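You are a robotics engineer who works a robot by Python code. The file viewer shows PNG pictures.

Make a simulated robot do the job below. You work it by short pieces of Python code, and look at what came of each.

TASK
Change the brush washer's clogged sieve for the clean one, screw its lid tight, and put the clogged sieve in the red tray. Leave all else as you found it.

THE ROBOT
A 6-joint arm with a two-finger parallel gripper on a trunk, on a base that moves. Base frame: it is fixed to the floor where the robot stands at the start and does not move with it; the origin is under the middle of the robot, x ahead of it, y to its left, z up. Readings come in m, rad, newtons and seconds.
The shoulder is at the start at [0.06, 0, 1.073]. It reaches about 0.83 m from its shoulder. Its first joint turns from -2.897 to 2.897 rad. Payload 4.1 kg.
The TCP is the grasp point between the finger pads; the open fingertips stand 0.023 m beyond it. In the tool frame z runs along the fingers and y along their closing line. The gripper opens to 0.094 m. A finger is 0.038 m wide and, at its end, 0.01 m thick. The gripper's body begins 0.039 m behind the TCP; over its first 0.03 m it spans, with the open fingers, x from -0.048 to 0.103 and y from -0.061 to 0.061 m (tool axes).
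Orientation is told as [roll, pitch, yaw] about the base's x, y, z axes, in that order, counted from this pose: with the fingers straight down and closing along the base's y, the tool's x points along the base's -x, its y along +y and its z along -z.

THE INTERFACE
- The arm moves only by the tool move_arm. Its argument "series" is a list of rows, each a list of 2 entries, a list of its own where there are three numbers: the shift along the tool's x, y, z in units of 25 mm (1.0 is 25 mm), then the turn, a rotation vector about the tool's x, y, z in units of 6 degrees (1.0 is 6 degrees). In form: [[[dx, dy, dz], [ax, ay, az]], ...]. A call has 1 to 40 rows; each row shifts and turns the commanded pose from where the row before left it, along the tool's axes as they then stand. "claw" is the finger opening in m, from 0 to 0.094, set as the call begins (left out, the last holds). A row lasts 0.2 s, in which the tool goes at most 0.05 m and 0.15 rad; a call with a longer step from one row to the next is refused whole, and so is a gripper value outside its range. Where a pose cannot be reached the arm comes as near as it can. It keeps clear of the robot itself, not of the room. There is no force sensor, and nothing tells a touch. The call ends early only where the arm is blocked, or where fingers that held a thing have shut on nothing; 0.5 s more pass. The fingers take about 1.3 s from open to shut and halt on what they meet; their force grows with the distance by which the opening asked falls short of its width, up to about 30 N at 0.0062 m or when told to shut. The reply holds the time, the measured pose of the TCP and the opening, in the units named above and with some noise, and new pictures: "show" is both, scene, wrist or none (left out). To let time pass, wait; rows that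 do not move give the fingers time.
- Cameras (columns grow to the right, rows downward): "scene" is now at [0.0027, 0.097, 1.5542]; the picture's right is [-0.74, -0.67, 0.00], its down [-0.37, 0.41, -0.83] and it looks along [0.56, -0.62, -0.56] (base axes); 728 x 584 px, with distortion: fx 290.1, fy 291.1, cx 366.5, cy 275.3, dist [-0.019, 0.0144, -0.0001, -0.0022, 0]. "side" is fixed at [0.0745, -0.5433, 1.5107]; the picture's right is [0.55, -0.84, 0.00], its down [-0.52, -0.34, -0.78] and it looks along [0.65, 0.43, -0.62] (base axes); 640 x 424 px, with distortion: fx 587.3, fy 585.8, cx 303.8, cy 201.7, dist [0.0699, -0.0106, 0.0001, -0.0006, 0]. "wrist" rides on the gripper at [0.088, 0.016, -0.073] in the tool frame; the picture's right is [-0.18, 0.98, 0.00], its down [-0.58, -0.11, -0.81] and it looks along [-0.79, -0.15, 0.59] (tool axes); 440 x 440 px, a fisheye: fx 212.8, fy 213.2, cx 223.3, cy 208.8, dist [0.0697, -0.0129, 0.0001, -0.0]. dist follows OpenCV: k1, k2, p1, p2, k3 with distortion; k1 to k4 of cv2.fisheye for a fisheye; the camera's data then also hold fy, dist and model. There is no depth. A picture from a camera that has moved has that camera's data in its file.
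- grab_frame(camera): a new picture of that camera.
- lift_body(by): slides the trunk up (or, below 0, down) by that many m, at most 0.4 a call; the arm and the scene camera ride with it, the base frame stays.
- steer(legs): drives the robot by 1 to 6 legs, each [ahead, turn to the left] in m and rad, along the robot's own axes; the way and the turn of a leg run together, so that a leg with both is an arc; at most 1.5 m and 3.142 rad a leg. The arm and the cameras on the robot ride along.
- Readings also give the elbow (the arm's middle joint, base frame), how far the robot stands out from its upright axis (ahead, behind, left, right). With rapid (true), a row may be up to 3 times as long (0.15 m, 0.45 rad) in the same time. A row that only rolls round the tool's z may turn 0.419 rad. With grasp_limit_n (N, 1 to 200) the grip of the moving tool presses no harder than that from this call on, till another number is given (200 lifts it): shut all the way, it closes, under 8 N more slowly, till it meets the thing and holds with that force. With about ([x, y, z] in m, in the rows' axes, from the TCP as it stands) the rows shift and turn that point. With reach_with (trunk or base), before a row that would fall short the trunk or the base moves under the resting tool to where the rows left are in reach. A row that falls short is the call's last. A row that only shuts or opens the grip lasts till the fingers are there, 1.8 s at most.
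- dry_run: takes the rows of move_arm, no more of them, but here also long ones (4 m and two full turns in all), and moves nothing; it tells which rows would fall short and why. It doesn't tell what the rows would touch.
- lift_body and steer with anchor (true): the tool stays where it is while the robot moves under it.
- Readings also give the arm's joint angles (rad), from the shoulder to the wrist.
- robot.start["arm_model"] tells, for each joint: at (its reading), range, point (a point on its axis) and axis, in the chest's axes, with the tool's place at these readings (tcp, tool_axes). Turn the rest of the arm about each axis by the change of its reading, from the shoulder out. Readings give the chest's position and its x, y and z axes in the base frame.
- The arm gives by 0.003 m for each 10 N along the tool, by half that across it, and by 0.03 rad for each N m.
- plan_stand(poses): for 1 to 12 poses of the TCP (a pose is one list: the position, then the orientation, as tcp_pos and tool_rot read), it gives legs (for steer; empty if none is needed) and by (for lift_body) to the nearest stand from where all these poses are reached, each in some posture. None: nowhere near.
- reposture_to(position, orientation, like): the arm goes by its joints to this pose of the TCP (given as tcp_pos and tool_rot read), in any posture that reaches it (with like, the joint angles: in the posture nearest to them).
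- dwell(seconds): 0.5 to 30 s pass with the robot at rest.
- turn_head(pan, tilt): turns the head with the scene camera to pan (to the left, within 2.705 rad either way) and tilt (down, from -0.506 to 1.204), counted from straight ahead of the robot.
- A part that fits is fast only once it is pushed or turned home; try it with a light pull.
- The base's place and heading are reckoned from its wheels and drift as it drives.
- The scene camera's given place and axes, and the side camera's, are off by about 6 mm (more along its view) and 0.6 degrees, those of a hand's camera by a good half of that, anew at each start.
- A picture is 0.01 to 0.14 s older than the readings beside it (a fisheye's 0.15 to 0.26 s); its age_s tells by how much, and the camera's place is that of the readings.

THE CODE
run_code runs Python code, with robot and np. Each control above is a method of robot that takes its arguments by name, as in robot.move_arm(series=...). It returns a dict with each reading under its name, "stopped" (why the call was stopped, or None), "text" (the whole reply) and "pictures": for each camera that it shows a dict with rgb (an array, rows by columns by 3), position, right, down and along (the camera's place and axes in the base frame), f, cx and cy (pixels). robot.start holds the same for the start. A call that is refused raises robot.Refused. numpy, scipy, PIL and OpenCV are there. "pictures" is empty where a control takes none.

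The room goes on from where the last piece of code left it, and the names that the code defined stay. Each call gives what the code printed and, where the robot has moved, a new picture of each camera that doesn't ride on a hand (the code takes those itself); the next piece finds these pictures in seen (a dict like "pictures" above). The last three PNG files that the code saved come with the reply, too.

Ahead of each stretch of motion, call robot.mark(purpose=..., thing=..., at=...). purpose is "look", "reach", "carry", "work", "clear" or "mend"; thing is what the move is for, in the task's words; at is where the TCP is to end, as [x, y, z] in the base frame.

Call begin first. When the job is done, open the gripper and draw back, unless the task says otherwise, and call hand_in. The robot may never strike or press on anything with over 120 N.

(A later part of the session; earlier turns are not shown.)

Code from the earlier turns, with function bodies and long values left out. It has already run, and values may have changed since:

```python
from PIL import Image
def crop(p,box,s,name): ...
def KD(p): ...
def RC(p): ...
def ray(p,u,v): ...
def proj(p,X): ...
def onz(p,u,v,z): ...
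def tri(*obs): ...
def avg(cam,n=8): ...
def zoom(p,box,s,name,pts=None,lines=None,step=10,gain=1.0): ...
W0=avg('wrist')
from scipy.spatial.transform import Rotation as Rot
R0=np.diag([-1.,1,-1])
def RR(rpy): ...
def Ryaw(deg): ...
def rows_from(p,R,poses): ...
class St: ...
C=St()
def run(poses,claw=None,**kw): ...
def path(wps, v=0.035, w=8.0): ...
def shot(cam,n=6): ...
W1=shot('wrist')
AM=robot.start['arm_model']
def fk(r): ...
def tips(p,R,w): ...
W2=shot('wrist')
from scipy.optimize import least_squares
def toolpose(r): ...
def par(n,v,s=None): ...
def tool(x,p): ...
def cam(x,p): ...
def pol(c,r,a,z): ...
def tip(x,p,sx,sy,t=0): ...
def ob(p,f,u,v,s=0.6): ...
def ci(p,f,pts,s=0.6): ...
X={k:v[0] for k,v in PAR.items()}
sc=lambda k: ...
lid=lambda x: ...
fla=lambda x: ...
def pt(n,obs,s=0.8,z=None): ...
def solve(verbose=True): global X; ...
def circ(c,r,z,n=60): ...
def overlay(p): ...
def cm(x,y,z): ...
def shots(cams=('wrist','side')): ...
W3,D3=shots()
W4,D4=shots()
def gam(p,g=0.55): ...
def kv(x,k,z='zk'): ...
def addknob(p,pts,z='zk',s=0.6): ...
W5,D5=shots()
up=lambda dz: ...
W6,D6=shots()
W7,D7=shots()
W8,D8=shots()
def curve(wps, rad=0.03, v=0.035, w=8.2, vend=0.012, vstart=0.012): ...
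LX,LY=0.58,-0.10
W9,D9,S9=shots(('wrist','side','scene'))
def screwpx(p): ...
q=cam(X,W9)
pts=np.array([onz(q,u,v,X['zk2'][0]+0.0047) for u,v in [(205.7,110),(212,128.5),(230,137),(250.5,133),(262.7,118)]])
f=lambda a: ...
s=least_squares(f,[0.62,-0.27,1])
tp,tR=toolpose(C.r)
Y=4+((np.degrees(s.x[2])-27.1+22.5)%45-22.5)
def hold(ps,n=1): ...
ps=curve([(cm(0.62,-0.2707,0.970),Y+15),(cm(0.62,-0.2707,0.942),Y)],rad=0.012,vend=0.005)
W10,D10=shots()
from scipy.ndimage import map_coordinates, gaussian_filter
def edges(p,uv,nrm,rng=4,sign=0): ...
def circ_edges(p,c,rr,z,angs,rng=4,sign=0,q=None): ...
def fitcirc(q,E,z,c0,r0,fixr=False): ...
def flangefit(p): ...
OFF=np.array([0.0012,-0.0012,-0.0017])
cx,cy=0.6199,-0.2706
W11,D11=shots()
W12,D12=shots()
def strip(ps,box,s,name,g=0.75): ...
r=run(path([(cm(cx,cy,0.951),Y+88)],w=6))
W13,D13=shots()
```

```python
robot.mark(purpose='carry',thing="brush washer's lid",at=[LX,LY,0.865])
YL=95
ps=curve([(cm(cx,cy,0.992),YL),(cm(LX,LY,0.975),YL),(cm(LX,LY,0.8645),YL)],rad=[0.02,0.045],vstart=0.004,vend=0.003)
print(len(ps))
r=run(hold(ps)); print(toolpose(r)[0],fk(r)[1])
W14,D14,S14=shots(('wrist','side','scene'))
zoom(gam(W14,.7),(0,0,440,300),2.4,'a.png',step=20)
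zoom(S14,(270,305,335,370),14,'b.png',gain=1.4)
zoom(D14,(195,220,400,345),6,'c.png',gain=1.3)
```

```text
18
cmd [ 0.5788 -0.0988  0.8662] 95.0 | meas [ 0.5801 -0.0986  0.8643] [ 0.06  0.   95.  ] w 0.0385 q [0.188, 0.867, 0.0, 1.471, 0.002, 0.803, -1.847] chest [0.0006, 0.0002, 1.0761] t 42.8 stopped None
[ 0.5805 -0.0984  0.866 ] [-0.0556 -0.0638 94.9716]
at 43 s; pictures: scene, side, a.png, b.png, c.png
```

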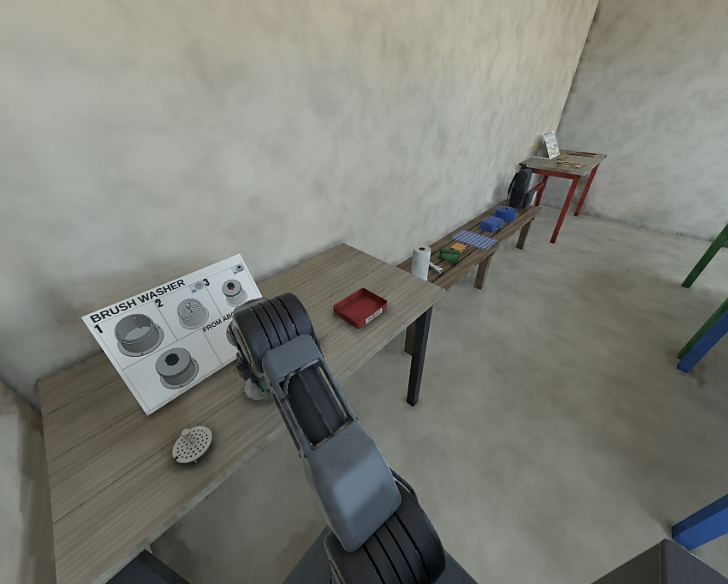

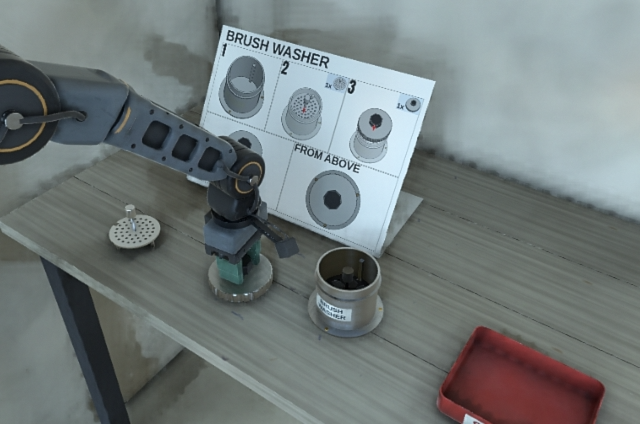

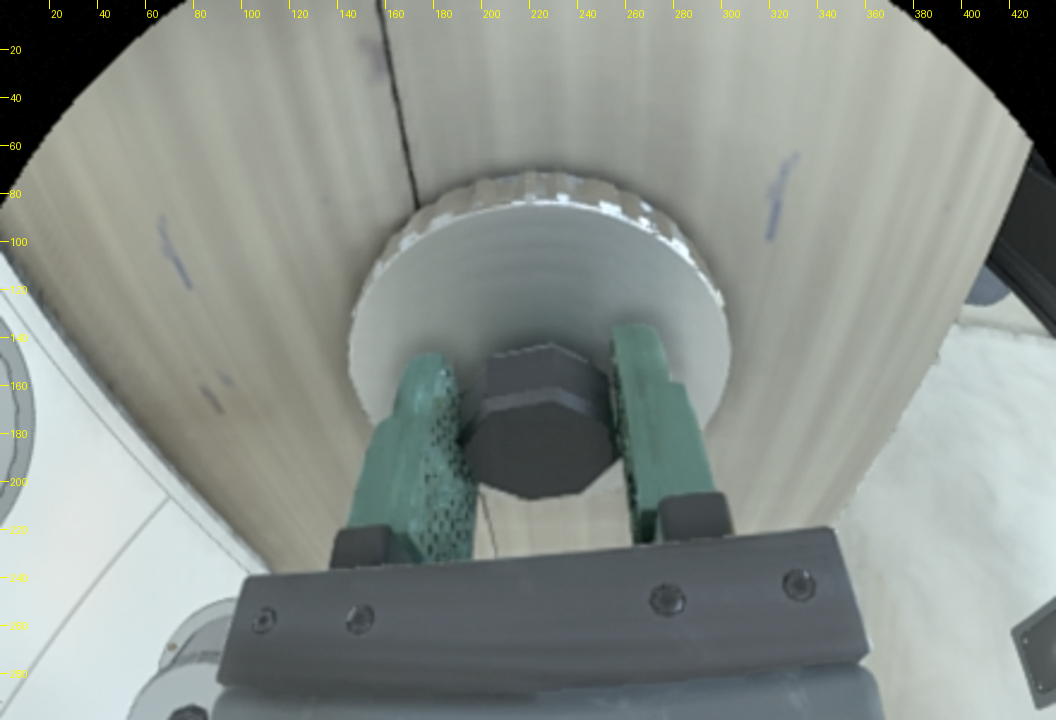

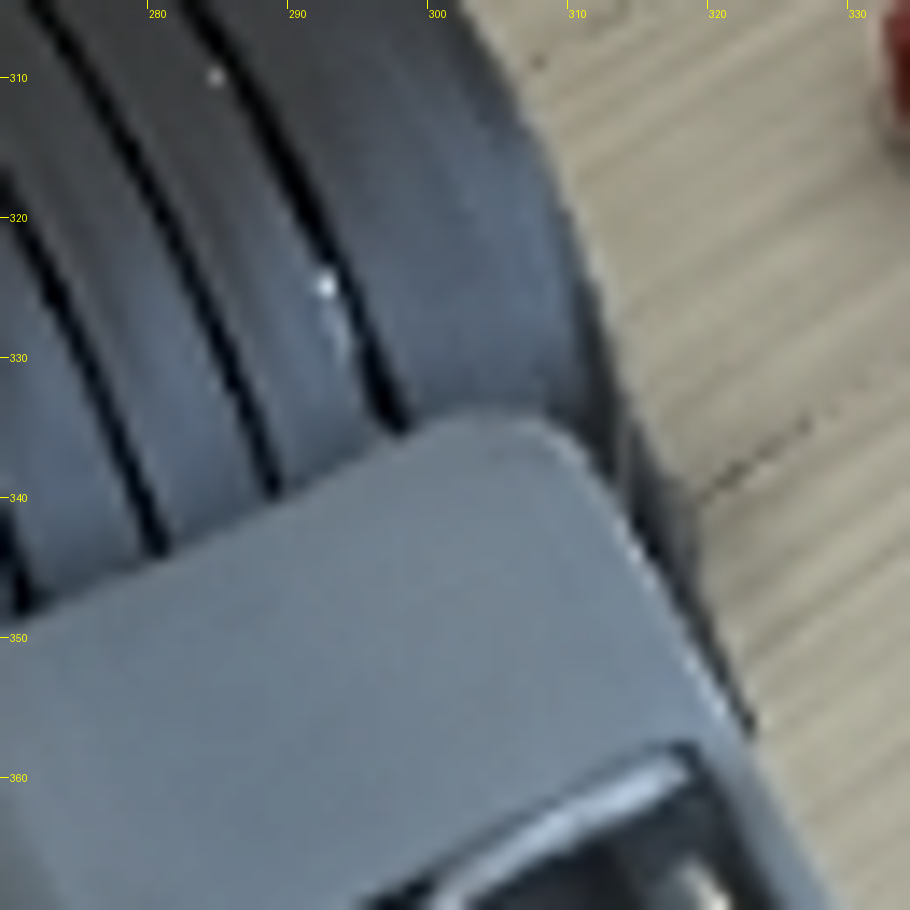

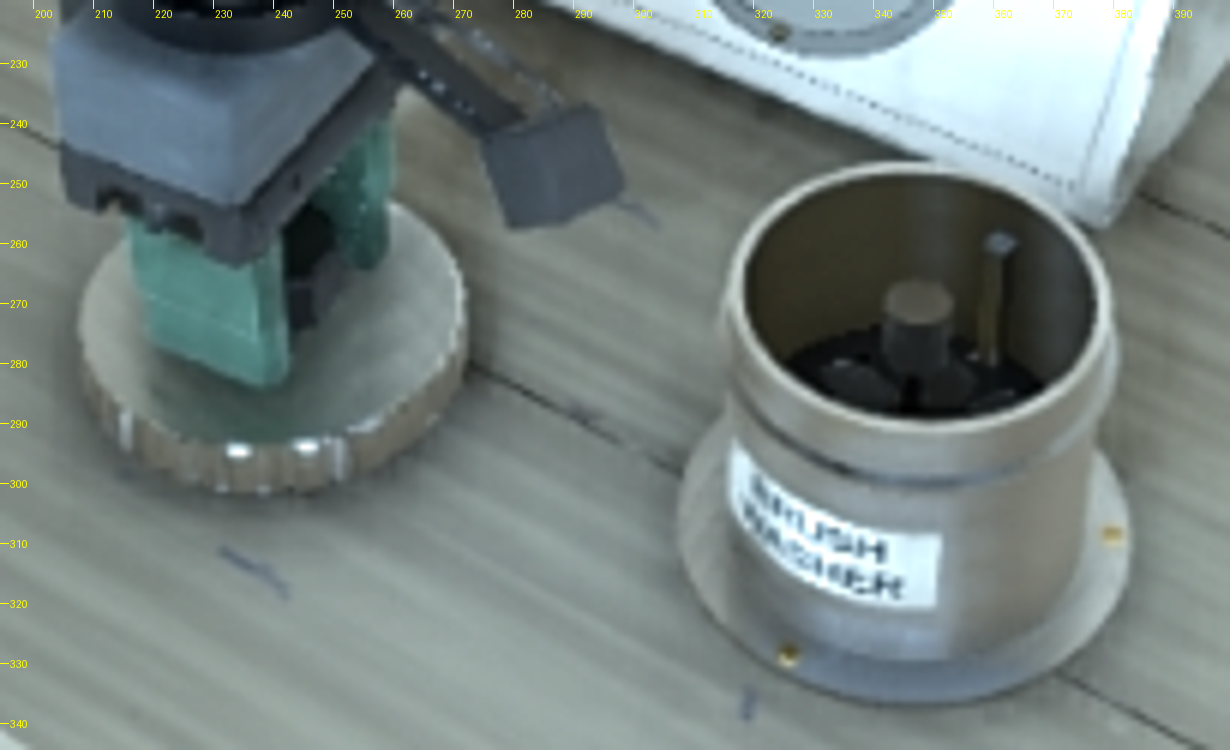

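```python
qw=cam(X,W14);qd=cam(X,D14)
for a,b in [((320.3,99.5),(231,311)),((78.5,119.5),(293.5,251.3)),((88,166),(278.5,236)),((93.5,157.5),(278.3,241))]: print(tri((qw,*a),(qd,*b)))
def onaxis(q,u,v,c):
    o,d=ray(q,u,v); t=((np.array(c)-o[:2])@d[:2])/(d[:2]@d[:2]); return o+t*d
print('knob',onaxis(qd,347.6,269.7,X['c']),'rim',onaxis(qd,347.8,269,X['c']))
def oncyl(q,u,v,c,rr,far=True):
    o,d=ray(q,u,v); a=d[:2]@d[:2]; e=o[:2]-c; b=e@d[:2]; t=(-b+(1 if far else -1)*np.sqrt(b*b-a*(e@e-rr*rr)))/a; P_=o+t*d; return P_,np.degrees(np.arctan2(*(P_[:2]-c)[::-1]))
for rr in (0.038,0.040,0.042): print(oncyl(qd,361.2,259.8,X['c'],rr))
E=circ_edges(D14,X['c'],0.043,0.905,np.radians(np.arange(0,360,10)),rng=2,sign=1); print(fitcirc(qd,E,0.905,X['c'],0.043))
zoom(gam(D14,.55),(308,238,388,308),13,'c.png',pts=E[:,:2],step=5)
zoom(S14,(322,278,398,338),13,'b.png',gain=1.4,step=5)
```

```text
(array([ 0.519 , -0.1295,  0.8202]), [0.0003, 0.0003])
(array([ 0.6875, -0.1304,  0.8105]), [0.0005, 0.0005])
(array([ 0.7009, -0.0891,  0.8157]), [0.0008, 0.0008])
(array([ 0.693 , -0.0943,  0.8123]), [0.0006, 0.0006])
knob [ 0.6199 -0.2706  0.9012] rim [ 0.6199 -0.2708  0.9027]
(array([ 0.6578, -0.2728,  0.8914]), np.float64(-3.3186004120268593))
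(array([ 0.6599, -0.2719,  0.8892]), np.float64(-1.7830423633135721))
(array([ 0.6619, -0.2709,  0.8871]), np.float64(-0.41147877380564024))
(array([ 0.6193, -0.2709,  0.0422]), np.float64(0.0002572915436484339))
at 43 s; pictures: c.png, b.png
```

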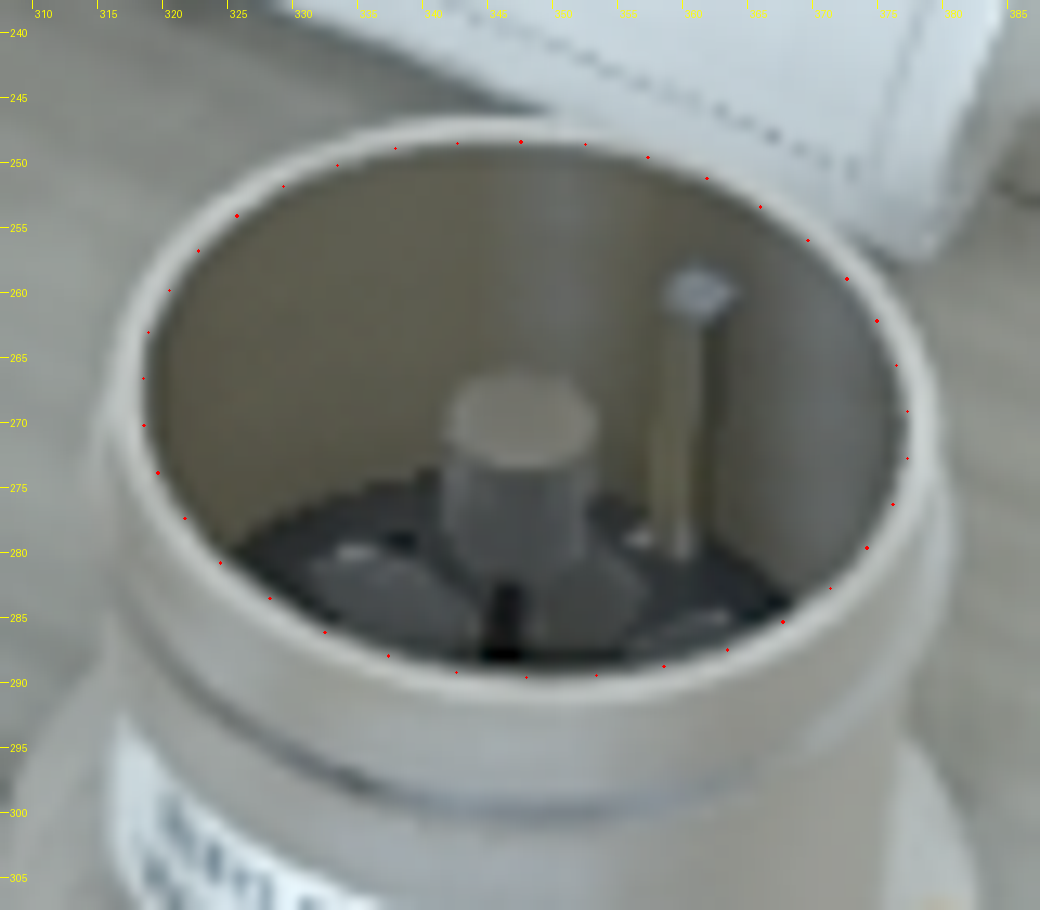

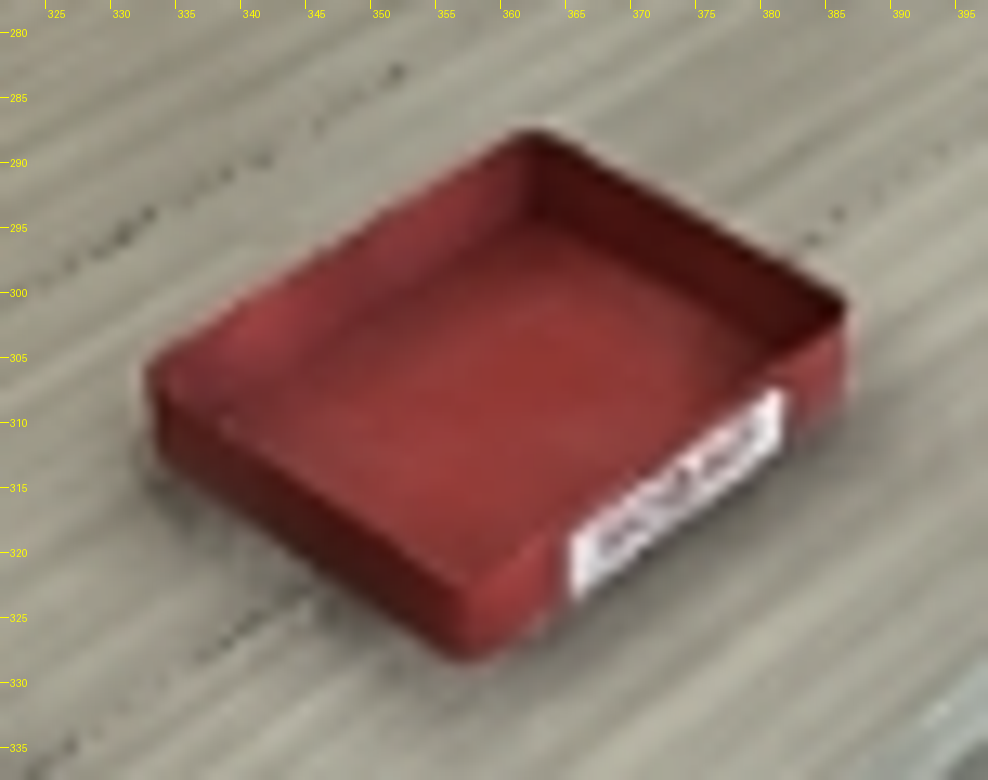

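```python
LIDP=C.p.copy()
robot.mark(purpose='clear',thing="brush washer's lid",at=[LX,LY,0.90])
r=run([(C.p+[0,0,0.0005],YL),(C.p+[0,0,0.001],YL),(C.p+[0,0,0.001],YL)],claw=0.05)
W15,D15=shots()
robot.mark(purpose='reach',thing="clogged sieve",at=[cx,cy,0.905])
YS=76
ps=curve([(cm(LX,LY,0.965),YL),(cm(cx,cy,0.975),YS),(cm(cx,cy,0.942),YS)],rad=[0.04,0.02],vstart=0.012,vend=0.005)
r=run(hold(ps,1)); print(toolpose(r)[0],fk(r)[1])
W16,D16=shots(); print(flangefit(W16),screwpx(W16))
zoom(gam(W16,.6),(140,20,310,200),6,'a.png',lines=[proj(cam(X,W16),circ(X['c'],0.0424,0.9045)),proj(cam(X,W16),circ(X['c'],0.008,0.901))])
```

```text
cmd [ 0.5788 -0.0988  0.8672] 95 | meas [ 0.5798 -0.0991  0.8665] [ 0.06  0.   95.  ] w 0.0496 q [0.187, 0.866, 0.0, 1.471, 0.002, 0.805, -1.847] chest [0.0005, 0.0002, 1.0761] t 44.0 stopped None
cmd [ 0.6187 -0.2694  0.9437] 76.0 | meas [ 0.6212 -0.2691  0.9398] [ 0.11 -0.11 76.09] w 0.0496 q [0.447, 1.073, 0.0, 0.829, 0.002, 1.244, -1.778] chest [0.0006, 0.0002, 1.0761] t 47.0 stopped None
[ 0.6208 -0.268   0.9413] [ 0.2244 -0.1493 76.2185]
(array([ 0.6203, -0.269 ,  0.0572]), array([-0.0003, -0.0007]), np.float64(0.00013)) {120: (array([277.7393,  78.9724]), array([278.0829,  77.8167])), -120: (array([175.8725,  65.2879]), array([175.3996,  63.5836]))}
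at 47 s; pictures: scene, side, a.png
```

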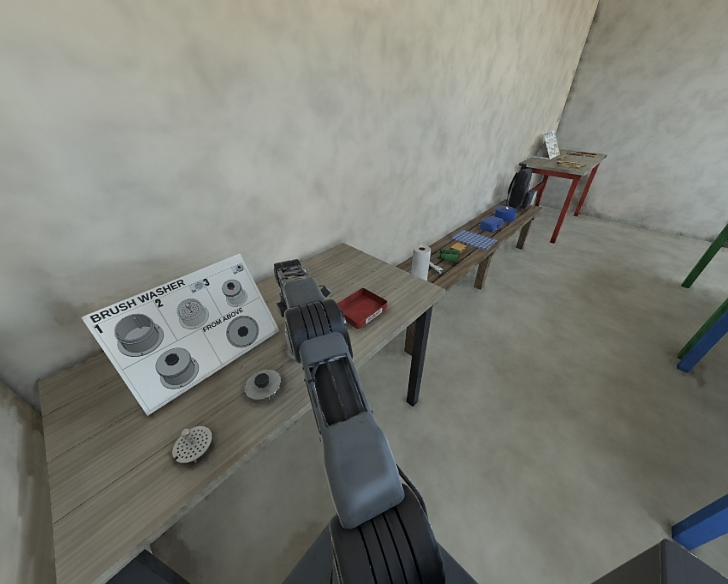

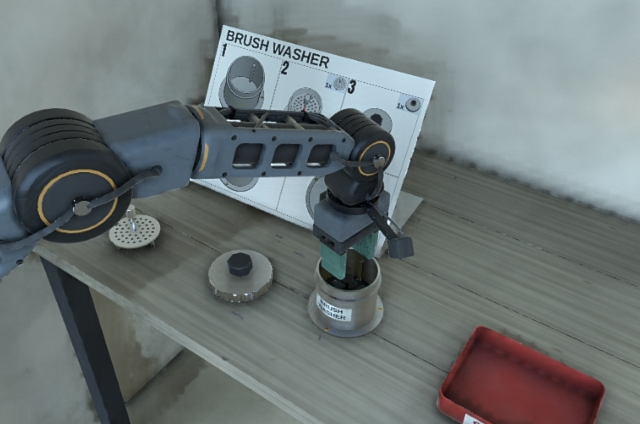

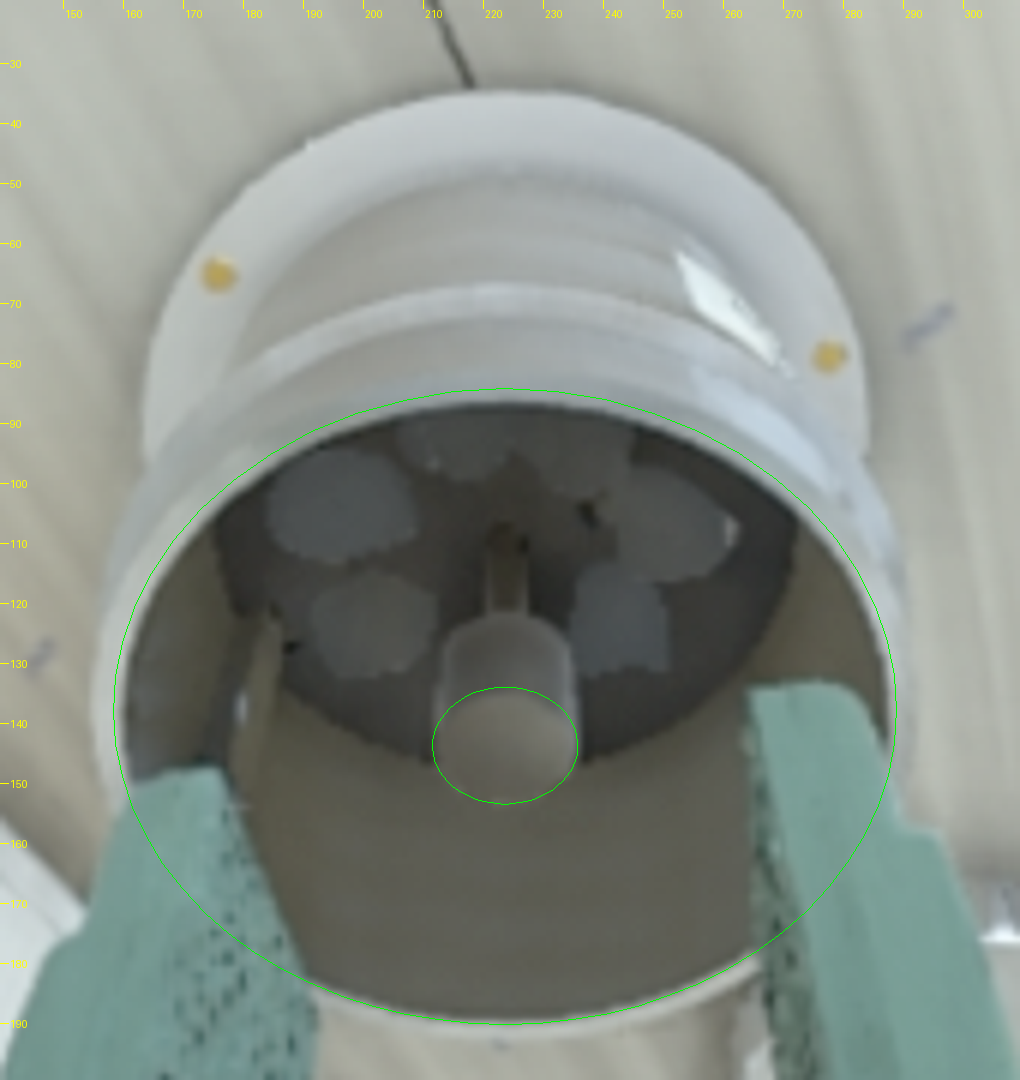

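```python
OFF=np.array([0.0015,-0.0007,-0.0017]); DZ=np.array([0,-0.0014,0.0032])
qs=cam(X,S14)
print('tray',[tri((qd,*a),(qs,*b)) for a,b in [((479,323),(331.8,306)),((608,384),(362.5,286.7)),((438,394),(357.3,323.3))]])
cs=np.array([onz(qs,u,v,0.85) for u,v in [(331.8,306),(362.5,286.7),(388,301.3),(357.3,323.3)]]);print(cs,cs.mean(0))
r=run(hold(path([(cm(cx,cy,0.932),YS,0.004),(cm(cx,cy,0.903),YS,0.01)])),claw=0.032); print(toolpose(r)[0],fk(r)[1])
W17,D17=shots(); print(flangefit(W17))
r=run([(C.p,YS)],claw=0.0); print(toolpose(r)[0],fk(r)[1])
W18,D18=shots(); print(flangefit(W18))
if 0.012<r['gripper_width']<0.02:
    robot.mark(purpose='carry',thing="clogged sieve",at=[0.605,-0.54,0.899])
    r=run([(cm(cx,cy,z),YS) for z in (0.905,0.908,0.912)]); print(toolpose(r)[0],fk(r)[1])
W19,D19=shots(); print(flangefit(W19))
strip((W17,W18,W19),(120,30,320,240),3,'b.png',0.6);strip((D18,D19),(300,215,400,325),8,'c.png')
```

```text
tray [(array([ 0.6718, -0.4557,  0.8552]), [0.0001, 0.0001]), (array([ 0.6668, -0.6233,  0.8564]), [0.0006, 0.0006]), (array([ 0.5359, -0.4518,  0.8529]), [0.0005, 0.0005])]
[[ 0.6769 -0.4598  0.85  ]
 [ 0.6736 -0.6302  0.85  ]
 [ 0.5338 -0.6239  0.85  ]
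 [ 0.5387 -0.4542  0.85  ]] [ 0.6057 -0.542   0.85  ]
cmd [ 0.6184 -0.2699  0.9047] 76.0 | meas [ 0.6193 -0.2684  0.9029] [ 0.11 -0.11 76.09] w 0.0316 q [0.45, 1.121, 0.0, 0.855, 0.002, 1.171, -1.78] chest [0.0005, 0.0002, 1.0761] t 48.6 stopped None
[ 0.6187 -0.2705  0.903 ] [ 0.2808 -0.159  76.1537]
(array([ 0.6188, -0.2717,  0.0566]), array([ 0.0005, -0.0003]), np.float64(0.00024))
cmd [ 0.6184 -0.2699  0.9047] 76 | meas [ 0.6193 -0.2686  0.9027] [ 0.11 -0.11 76.09] w 0.0154 q [0.45, 1.121, 0.0, 0.853, 0.0, 1.171, -1.78] chest [0.0005, 0.0002, 1.0761] t 49.6 stopped None
[ 0.6191 -0.271   0.9036] [ 0.1905 -0.0322 76.199 ]
(array([ 0.6203, -0.2705,  0.0582]), array([ 0.0008, -0.0002]), np.float64(0.0002))
cmd [ 0.6184 -0.2699  0.9137] 76 | meas [ 0.6198 -0.2696  0.9115] [ 0.11 -0.11 76.09] w 0.0154 q [0.45, 1.112, 0.0, 0.843, 0.002, 1.19, -1.782] chest [0.0006, 0.0001, 1.0761] t 50.6 stopped None
[ 0.6201 -0.2712  0.9125] [ 0.1682 -0.1364 76.2705]
(array([ 0.6211, -0.2696,  0.0586]), array([0.0005, 0.0004]), np.float64(0.00028))
at 51 s; pictures: scene, side, b.png, c.png
```

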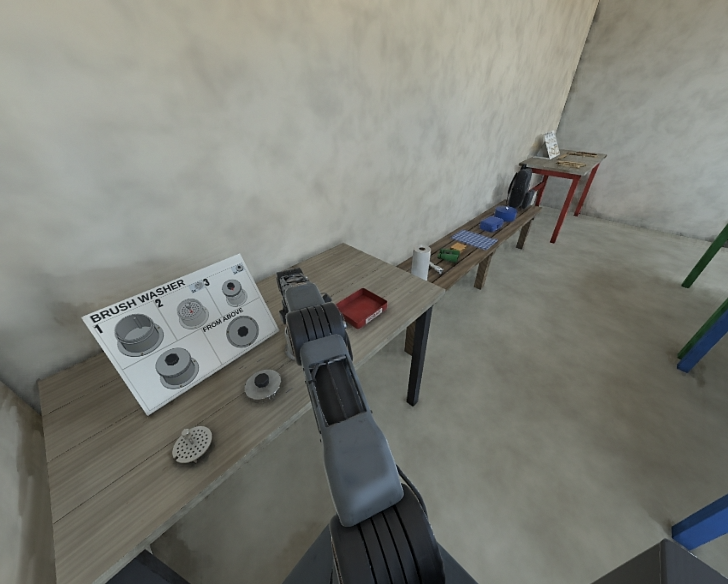

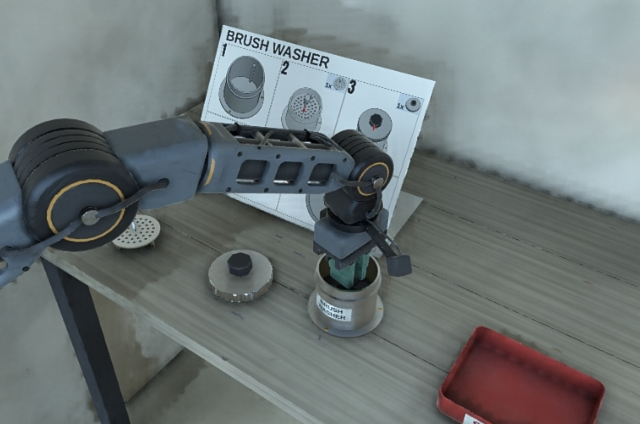

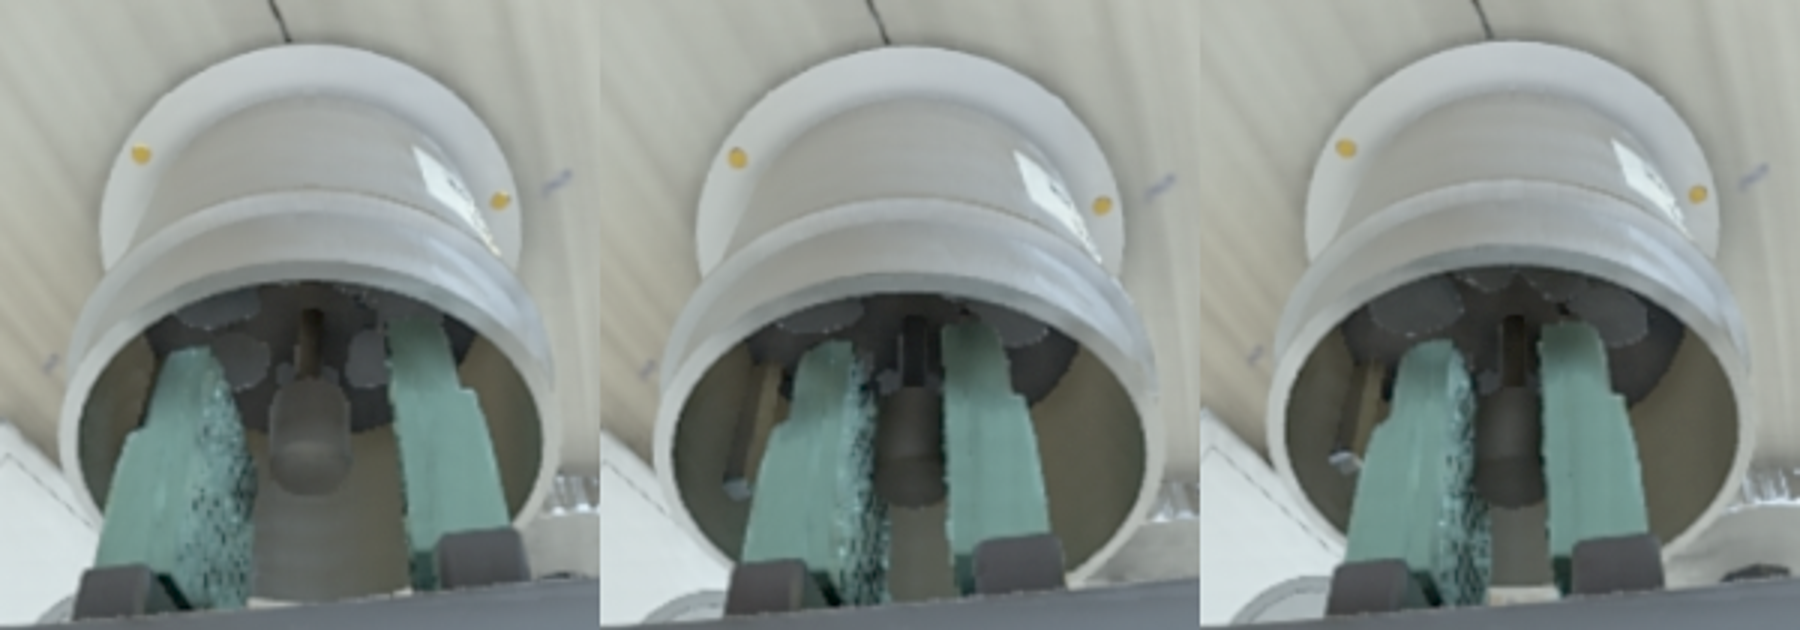

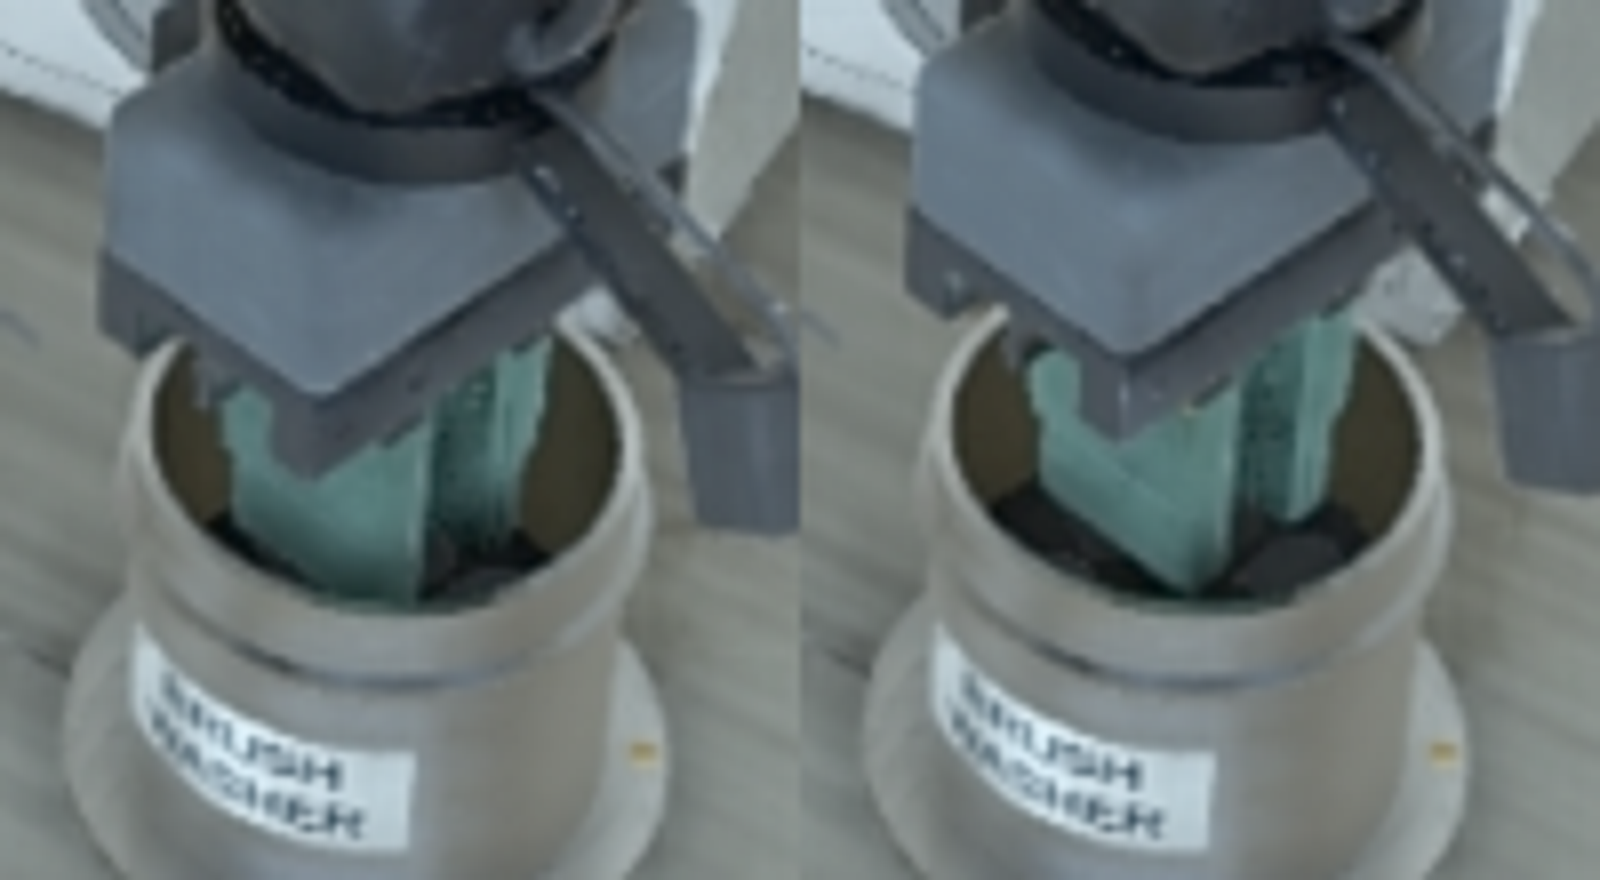

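```python
print(robot.dry_run(series=rows_from(C.p,C.R,[(cm(cx,cy,1.005),Ryaw(YS)),(cm(0.6,-0.53,1.0),Ryaw(YS)),(cm(0.6,-0.53,0.899),Ryaw(YS))]))['text'])
print(robot.plan_stand(poses=[[0.6,-0.53,0.899,0,0,1.0],[0.6,-0.53,0.98,0,0,1.0],[0.555,0.104,0.897,0,0,3.0],[0.62,-0.27,0.903,0,0,1.3],[0.58,-0.1,0.865,0,0,1.6]])['text'])
print('estop',tri((cam(X,W1),62,69),(cam(X,W9),332,143)))
for z in (0.75,0.85,0.9): print(z,[onz(qs,u,v,z) for u,v in [(283,583),(322,530),(478,583),(448,553)]])
for uv in [(413,404)]: print('leg',onz(qs,*uv,0))
print('legs',onz(cam(X,W0),352,61,0),onz(cam(X,W0),146,80,0))
print('base',[onz(cam(X,W1),u,v,0.25) for u,v in [(35,82),(50,93),(95,66)]],[onz(cam(X,W0),u,v,0.25) for u,v in [(260,15),(362,18)]])
print('table edge',[onz(qs,u,v,0.8206) for u,v in [(92,583),(275,430),(444,290)]])
strip((W0,W1,W9),(0,0,440,440),1.4,'b.png',0.6);strip((W2,W13,W14),(0,0,440,440),1.4,'c.png',0.6)
```

```text
would fall short: row 2, 3 (row 2: the arm is stretched; short by 0.2 m and 0.0 rad; no clear posture reaches the last pose from here; it does with the base 0.3 m ahead and 0.0 to the left; with reach_with the robot looks for a place from which the rows are in reach)
legs: [[0.0, -0.588], [0.2704, 0.0], [0.0, 0.588]]
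by: 0.0
estop (array([-0.0108, -0.1682,  0.3281]), [0.0025, 0.0025])
0.75 [array([0.2227, 0.0957, 0.75  ]), array([ 0.2259, -0.0057,  0.75  ]), array([-0.061 , -0.1546,  0.75  ]), array([ 0.0026, -0.1538,  0.75  ])]
0.85 [array([0.196 , 0.0955, 0.85  ]), array([0.1988, 0.0067, 0.85  ]), array([-0.0525, -0.1237,  0.85  ]), array([ 0.0032, -0.123 ,  0.85  ])]
0.9 [array([0.1826, 0.0954, 0.9   ]), array([0.1852, 0.0129, 0.9   ]), array([-0.0483, -0.1083,  0.9   ]), array([ 0.0035, -0.1077,  0.9   ])]
leg [ 0.4664 -0.8303  0.    ]
legs [0.5148 0.2995 0.    ] [ 0.4727 -0.8265  0.    ]
base [array([-0.2461, -0.1355,  0.25  ]), array([-0.2088, -0.2218,  0.25  ]), array([ 0.0749, -0.2316,  0.25  ])] [array([ 0.2407, -0.2191,  0.25  ]), array([0.2491, 0.1896, 0.25  ])]
table edge [array([0.459 , 0.3107, 0.8206]), array([ 0.4481, -0.0491,  0.8206]), array([ 0.423 , -0.8732,  0.8206])]
at 51 s; pictures: scene, side, b.png, c.png
```

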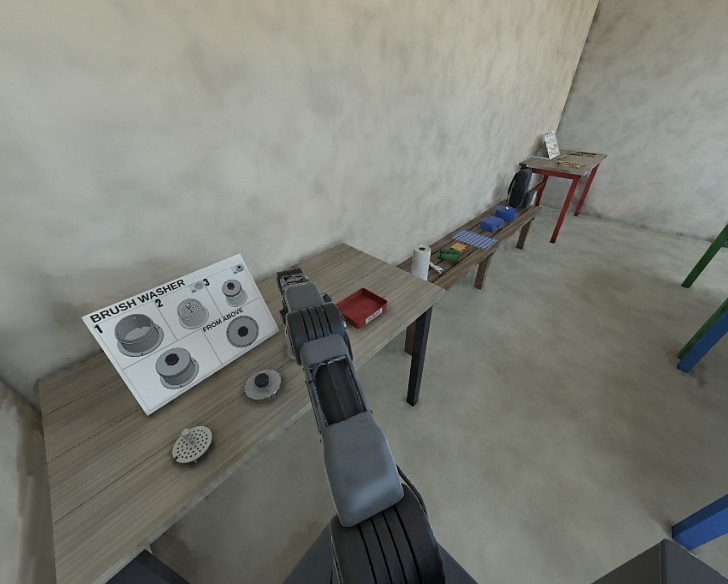

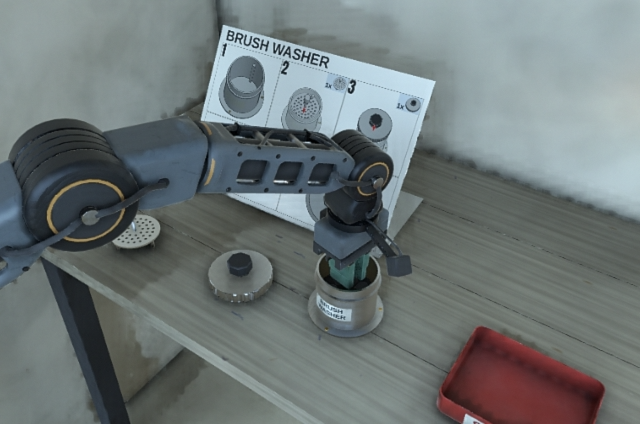

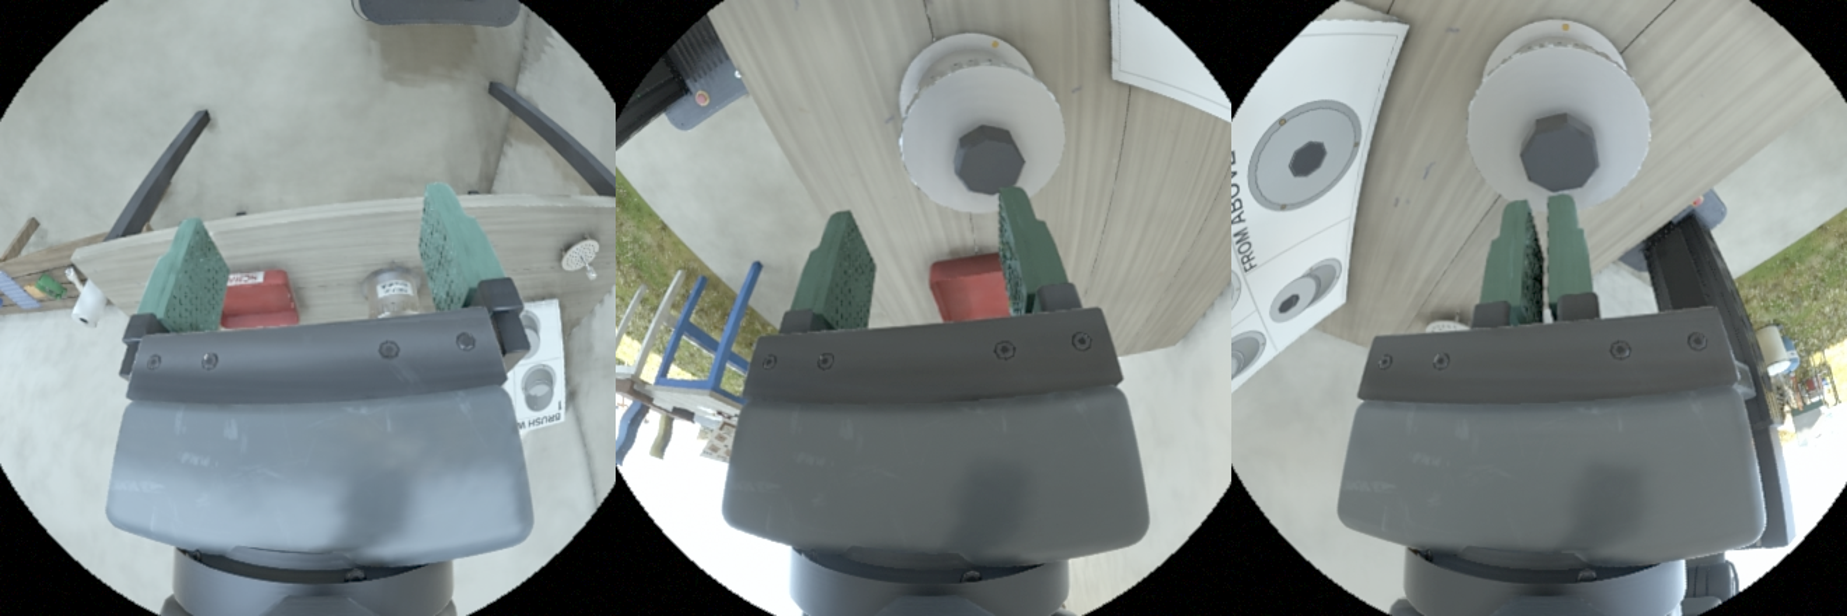

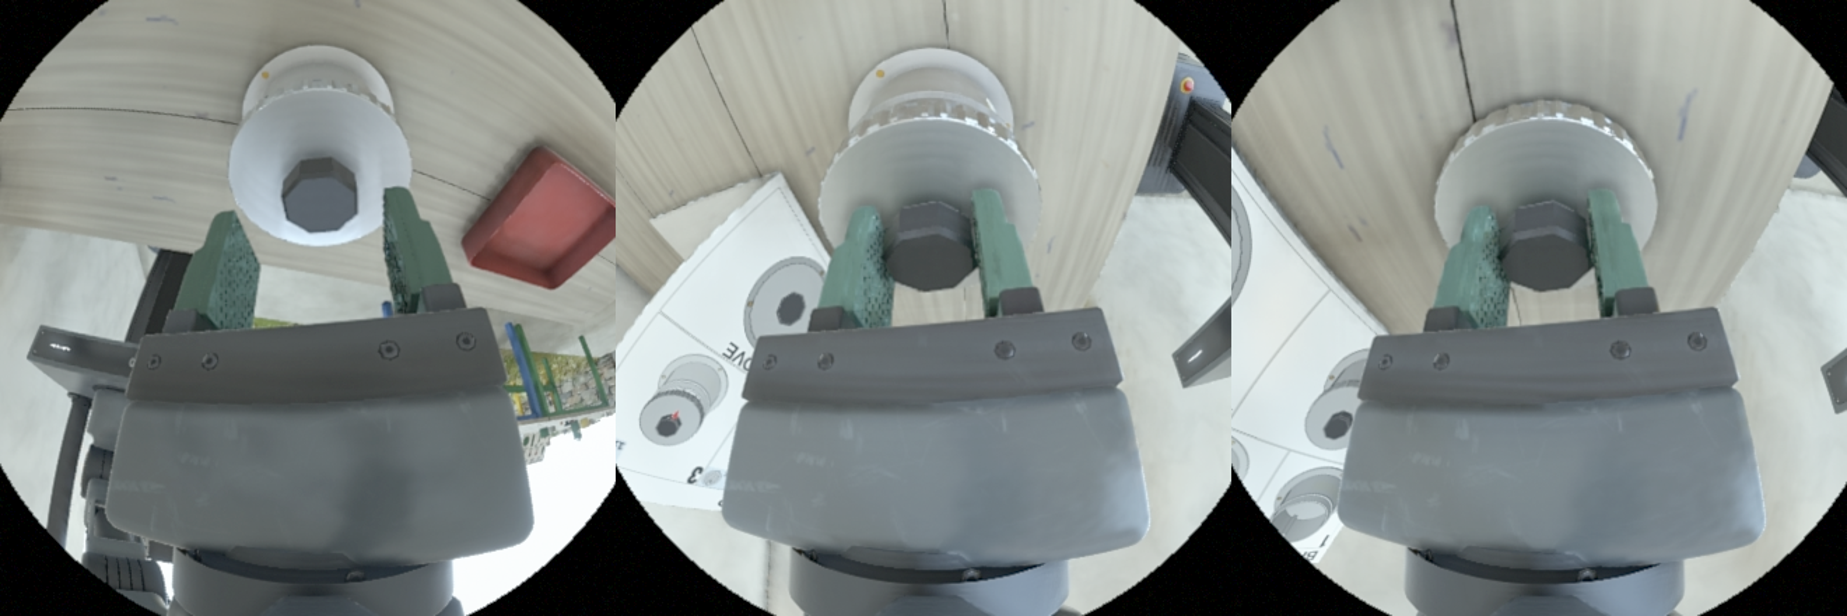

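```python
import time
r=run([(cm(cx+0.0003,cy,z),YS) for z in (0.917,0.924,0.932,0.940,0.948,0.956,0.966,0.979,0.993,1.002,1.006)]); print(toolpose(r)[0],fk(r)[1]); print(r['text'])
time.sleep(0.5)
W20,D20=shots()
zoom(gam(W20,.55),(130,20,310,220),5,'b.png');zoom(gam(D20,.7),(290,190,410,345),7,'c.png')
```

```text
cmd [ 0.6187 -0.2699  1.0077] 76 | meas [ 0.619  -0.2692  1.0053] [ 0.11 -0.11 76.09] w 0.0154 q [0.45, 1.014, 0.0, 0.747, 0.002, 1.386, -1.78] chest [0.0005, 0.0002, 1.0761] t 53.2 stopped None
[ 0.6197 -0.2709  1.0055] [ 0.2794 -0.1652 76.1759]
t: 53.2
tcp_pos: [0.619, -0.2692, 1.0053]
tool_rot: [0.002, -0.002, 1.328]
gripper_width: 0.0154
joint angles: [0.45, 1.014, 0.0, 0.747, 0.002, 1.386, -1.78]
elbow: [0.3174, -0.1226, 1.2065]
joints allow a turn about the tool's z of: [4.712, -1.222]
trunk travel left (down, up): [-0.503, 0.087]
robot x, y, heading: [-0.001, 0.0021, 0.002]
stands out: [0.673, 0.255, 0.268, 0.38]
chest position: [0.0005, 0.0002, 1.0761]
chest axes: [[1.0, 0.0, 0.0], [0.0, 1.0, 0.0], [0.0, 0.0, 1.0]]
head pan, tilt: [-0.834, 0.592]
at 53 s; pictures: scene, side, b.png, c.png
```

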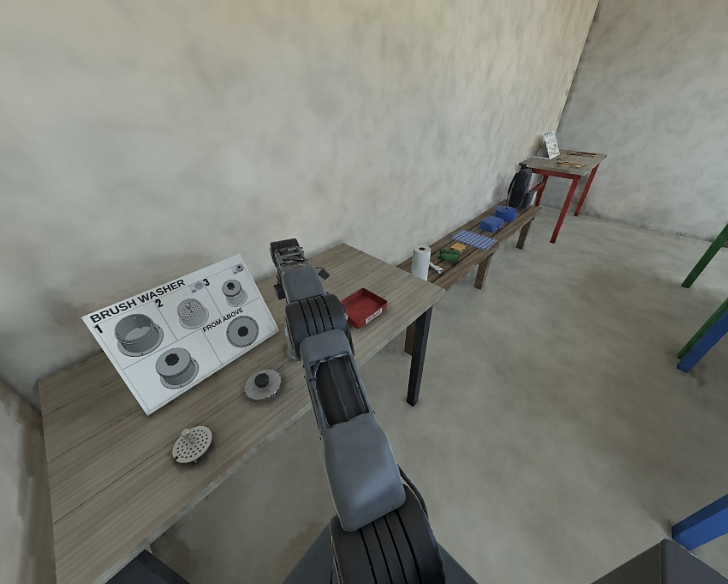

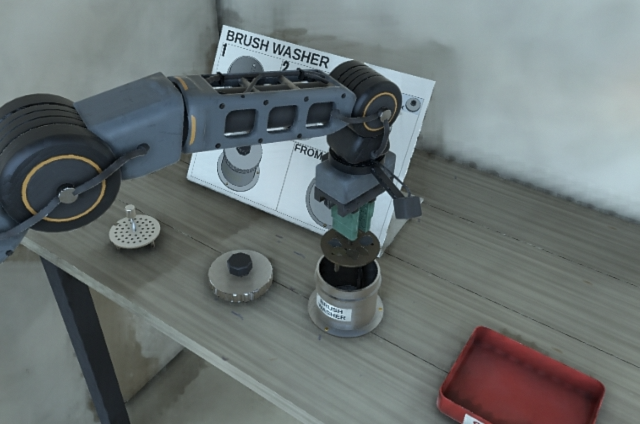

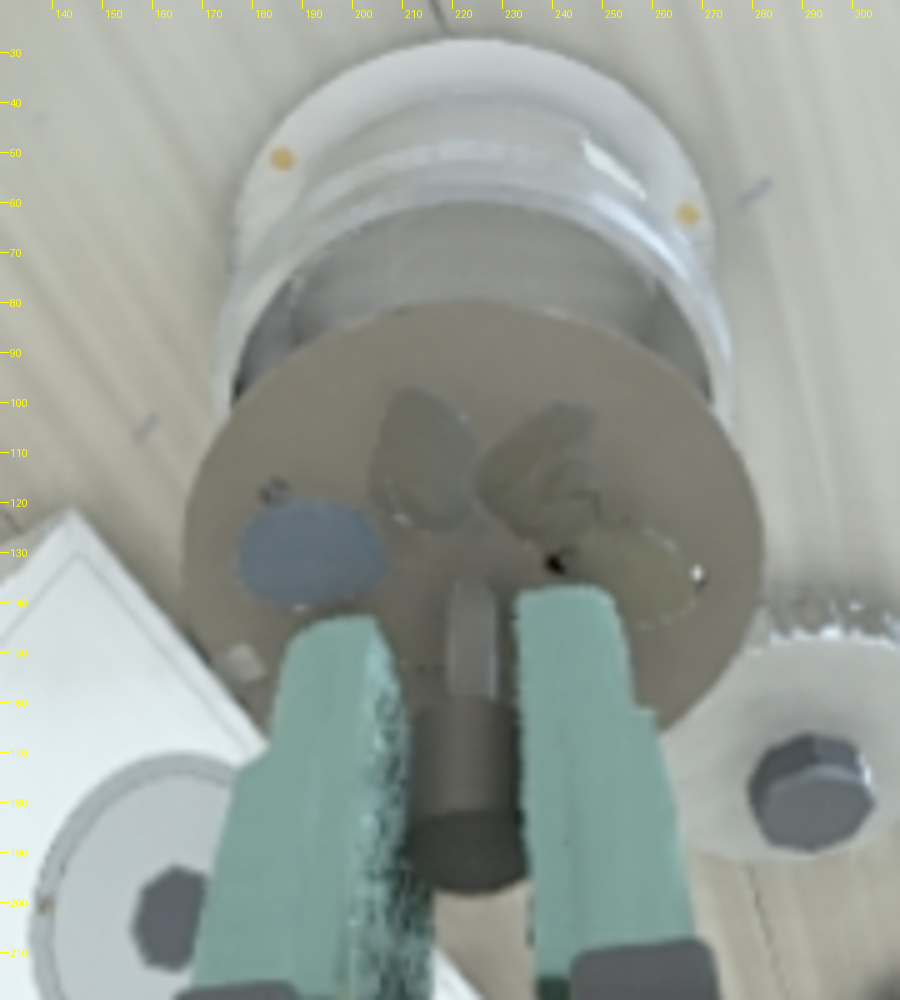

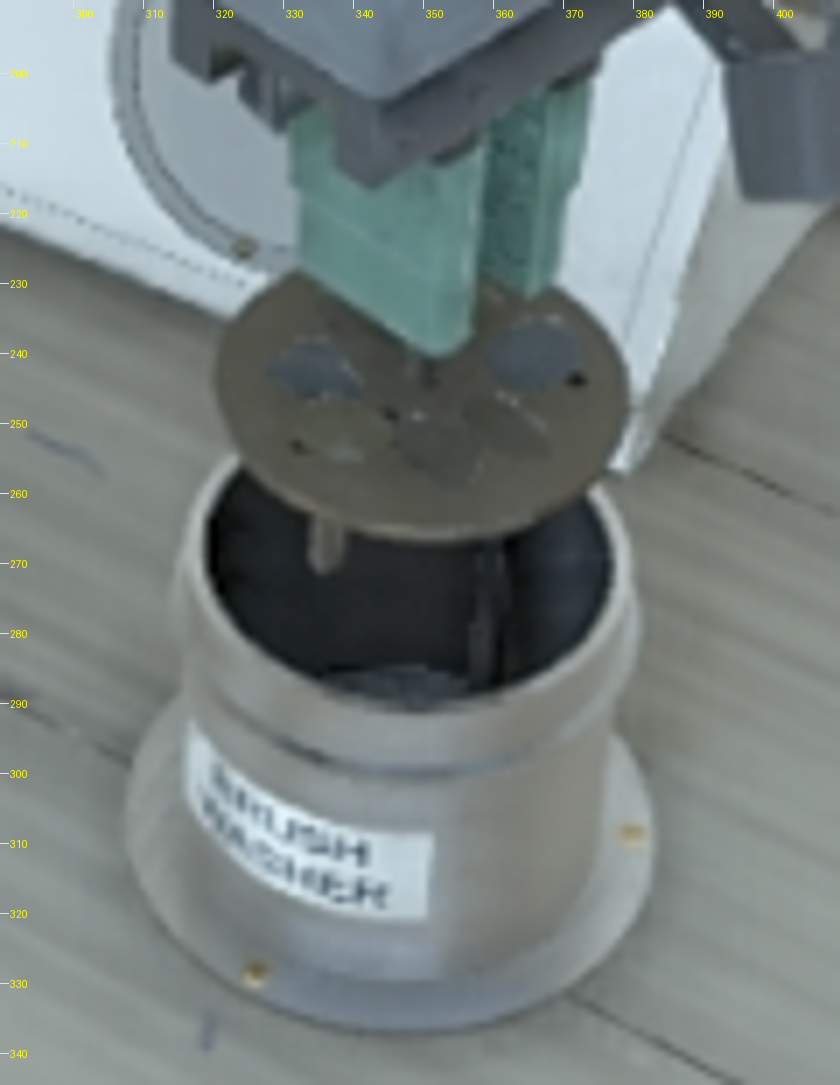

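```python
rb=C.r; pb=C.p.copy()
robot.mark(purpose='carry',thing="clogged sieve",at=[0.603,-0.535,0.899])
r=robot.steer(legs=[[0.045,-0.39],[0.10,0.0]]); print(r['text']); C.r=r; rsteer=r
def fk(r):
    q=np.array(r['joint angles']); T=np.eye(4)
    for i in range(7):
        a=np.array(AM['axis'][i]); 
        if np.linalg.norm(a)<.5: continue
        a=a/np.linalg.norm(a); pt_=np.array(AM['point'][i]); Ri=Rot.from_rotvec(a*(q[i]-AM['at'][i])).as_matrix()
        Ti=np.eye(4);Ti[:3,:3]=Ri;Ti[:3,3]=pt_-Ri@pt_; T=T@Ti
    A=np.array(r['chest axes']).T
    p=A@(T[:3,:3]@np.array(AM['tcp'])+T[:3,3])+np.array(r['chest position']); R=A@T[:3,:3]@np.array(AM['tool_axes']).T
    return p,np.degrees(Rot.from_matrix(R@R0).as_euler('xyz'))
print(toolpose(r)[0],fk(r)[1])
time.sleep(0.5)
W21,D21,S21=shots(('wrist','side','scene'))
T=lambda p:[tip(X,p,sx,sy) for sx in (1,-1) for sy in (1,-1)]
tray=np.array([[0.6718,-0.4557,0.855],[0.6668,-0.6233,0.855],[0.531,-0.6194,0.855],[0.5359,-0.4518,0.855],[0.6718,-0.4557,0.855]])
trl=np.concatenate([np.linspace(a,b,10) for a,b in zip(tray[:-1],tray[1:])])
zoom(gam(W21,.7),(0,0,440,300),2.4,'a.png',step=20,lines=[proj(cam(X,W21),trl)]+overlay(W21)[1:2])
zoom(gam(D21,.7),(470,250,640,424),6,'b.png',pts=proj(cam(X,D21),T(D21)))
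```

```text
t: 55.8
tcp_pos: [0.602, -0.5373, 1.0046]
tool_rot: [0.001, -0.002, 0.931]
gripper_width: 0.0154
joint angles: [0.45, 1.014, 0.0, 0.749, 0.002, 1.381, -1.782]
elbow: [0.3786, -0.2819, 1.2079]
trunk travel left (down, up): [-0.503, 0.087]
robot x, y, heading: [0.1342, -0.0459, -0.399]
stands out: [0.673, 0.255, 0.268, 0.38]
chest position: [0.1368, -0.0476, 1.0755]
chest axes: [[0.9211, -0.3892, -0.0006], [0.3892, 0.9211, 0.0001], [0.0005, -0.0003, 1.0]]
head pan, tilt: [-0.834, 0.592]
[ 0.6024 -0.5388  1.0038] [ 0.145  -0.1268 53.3844]
at 56 s; pictures: scene, side, a.png, b.png
```

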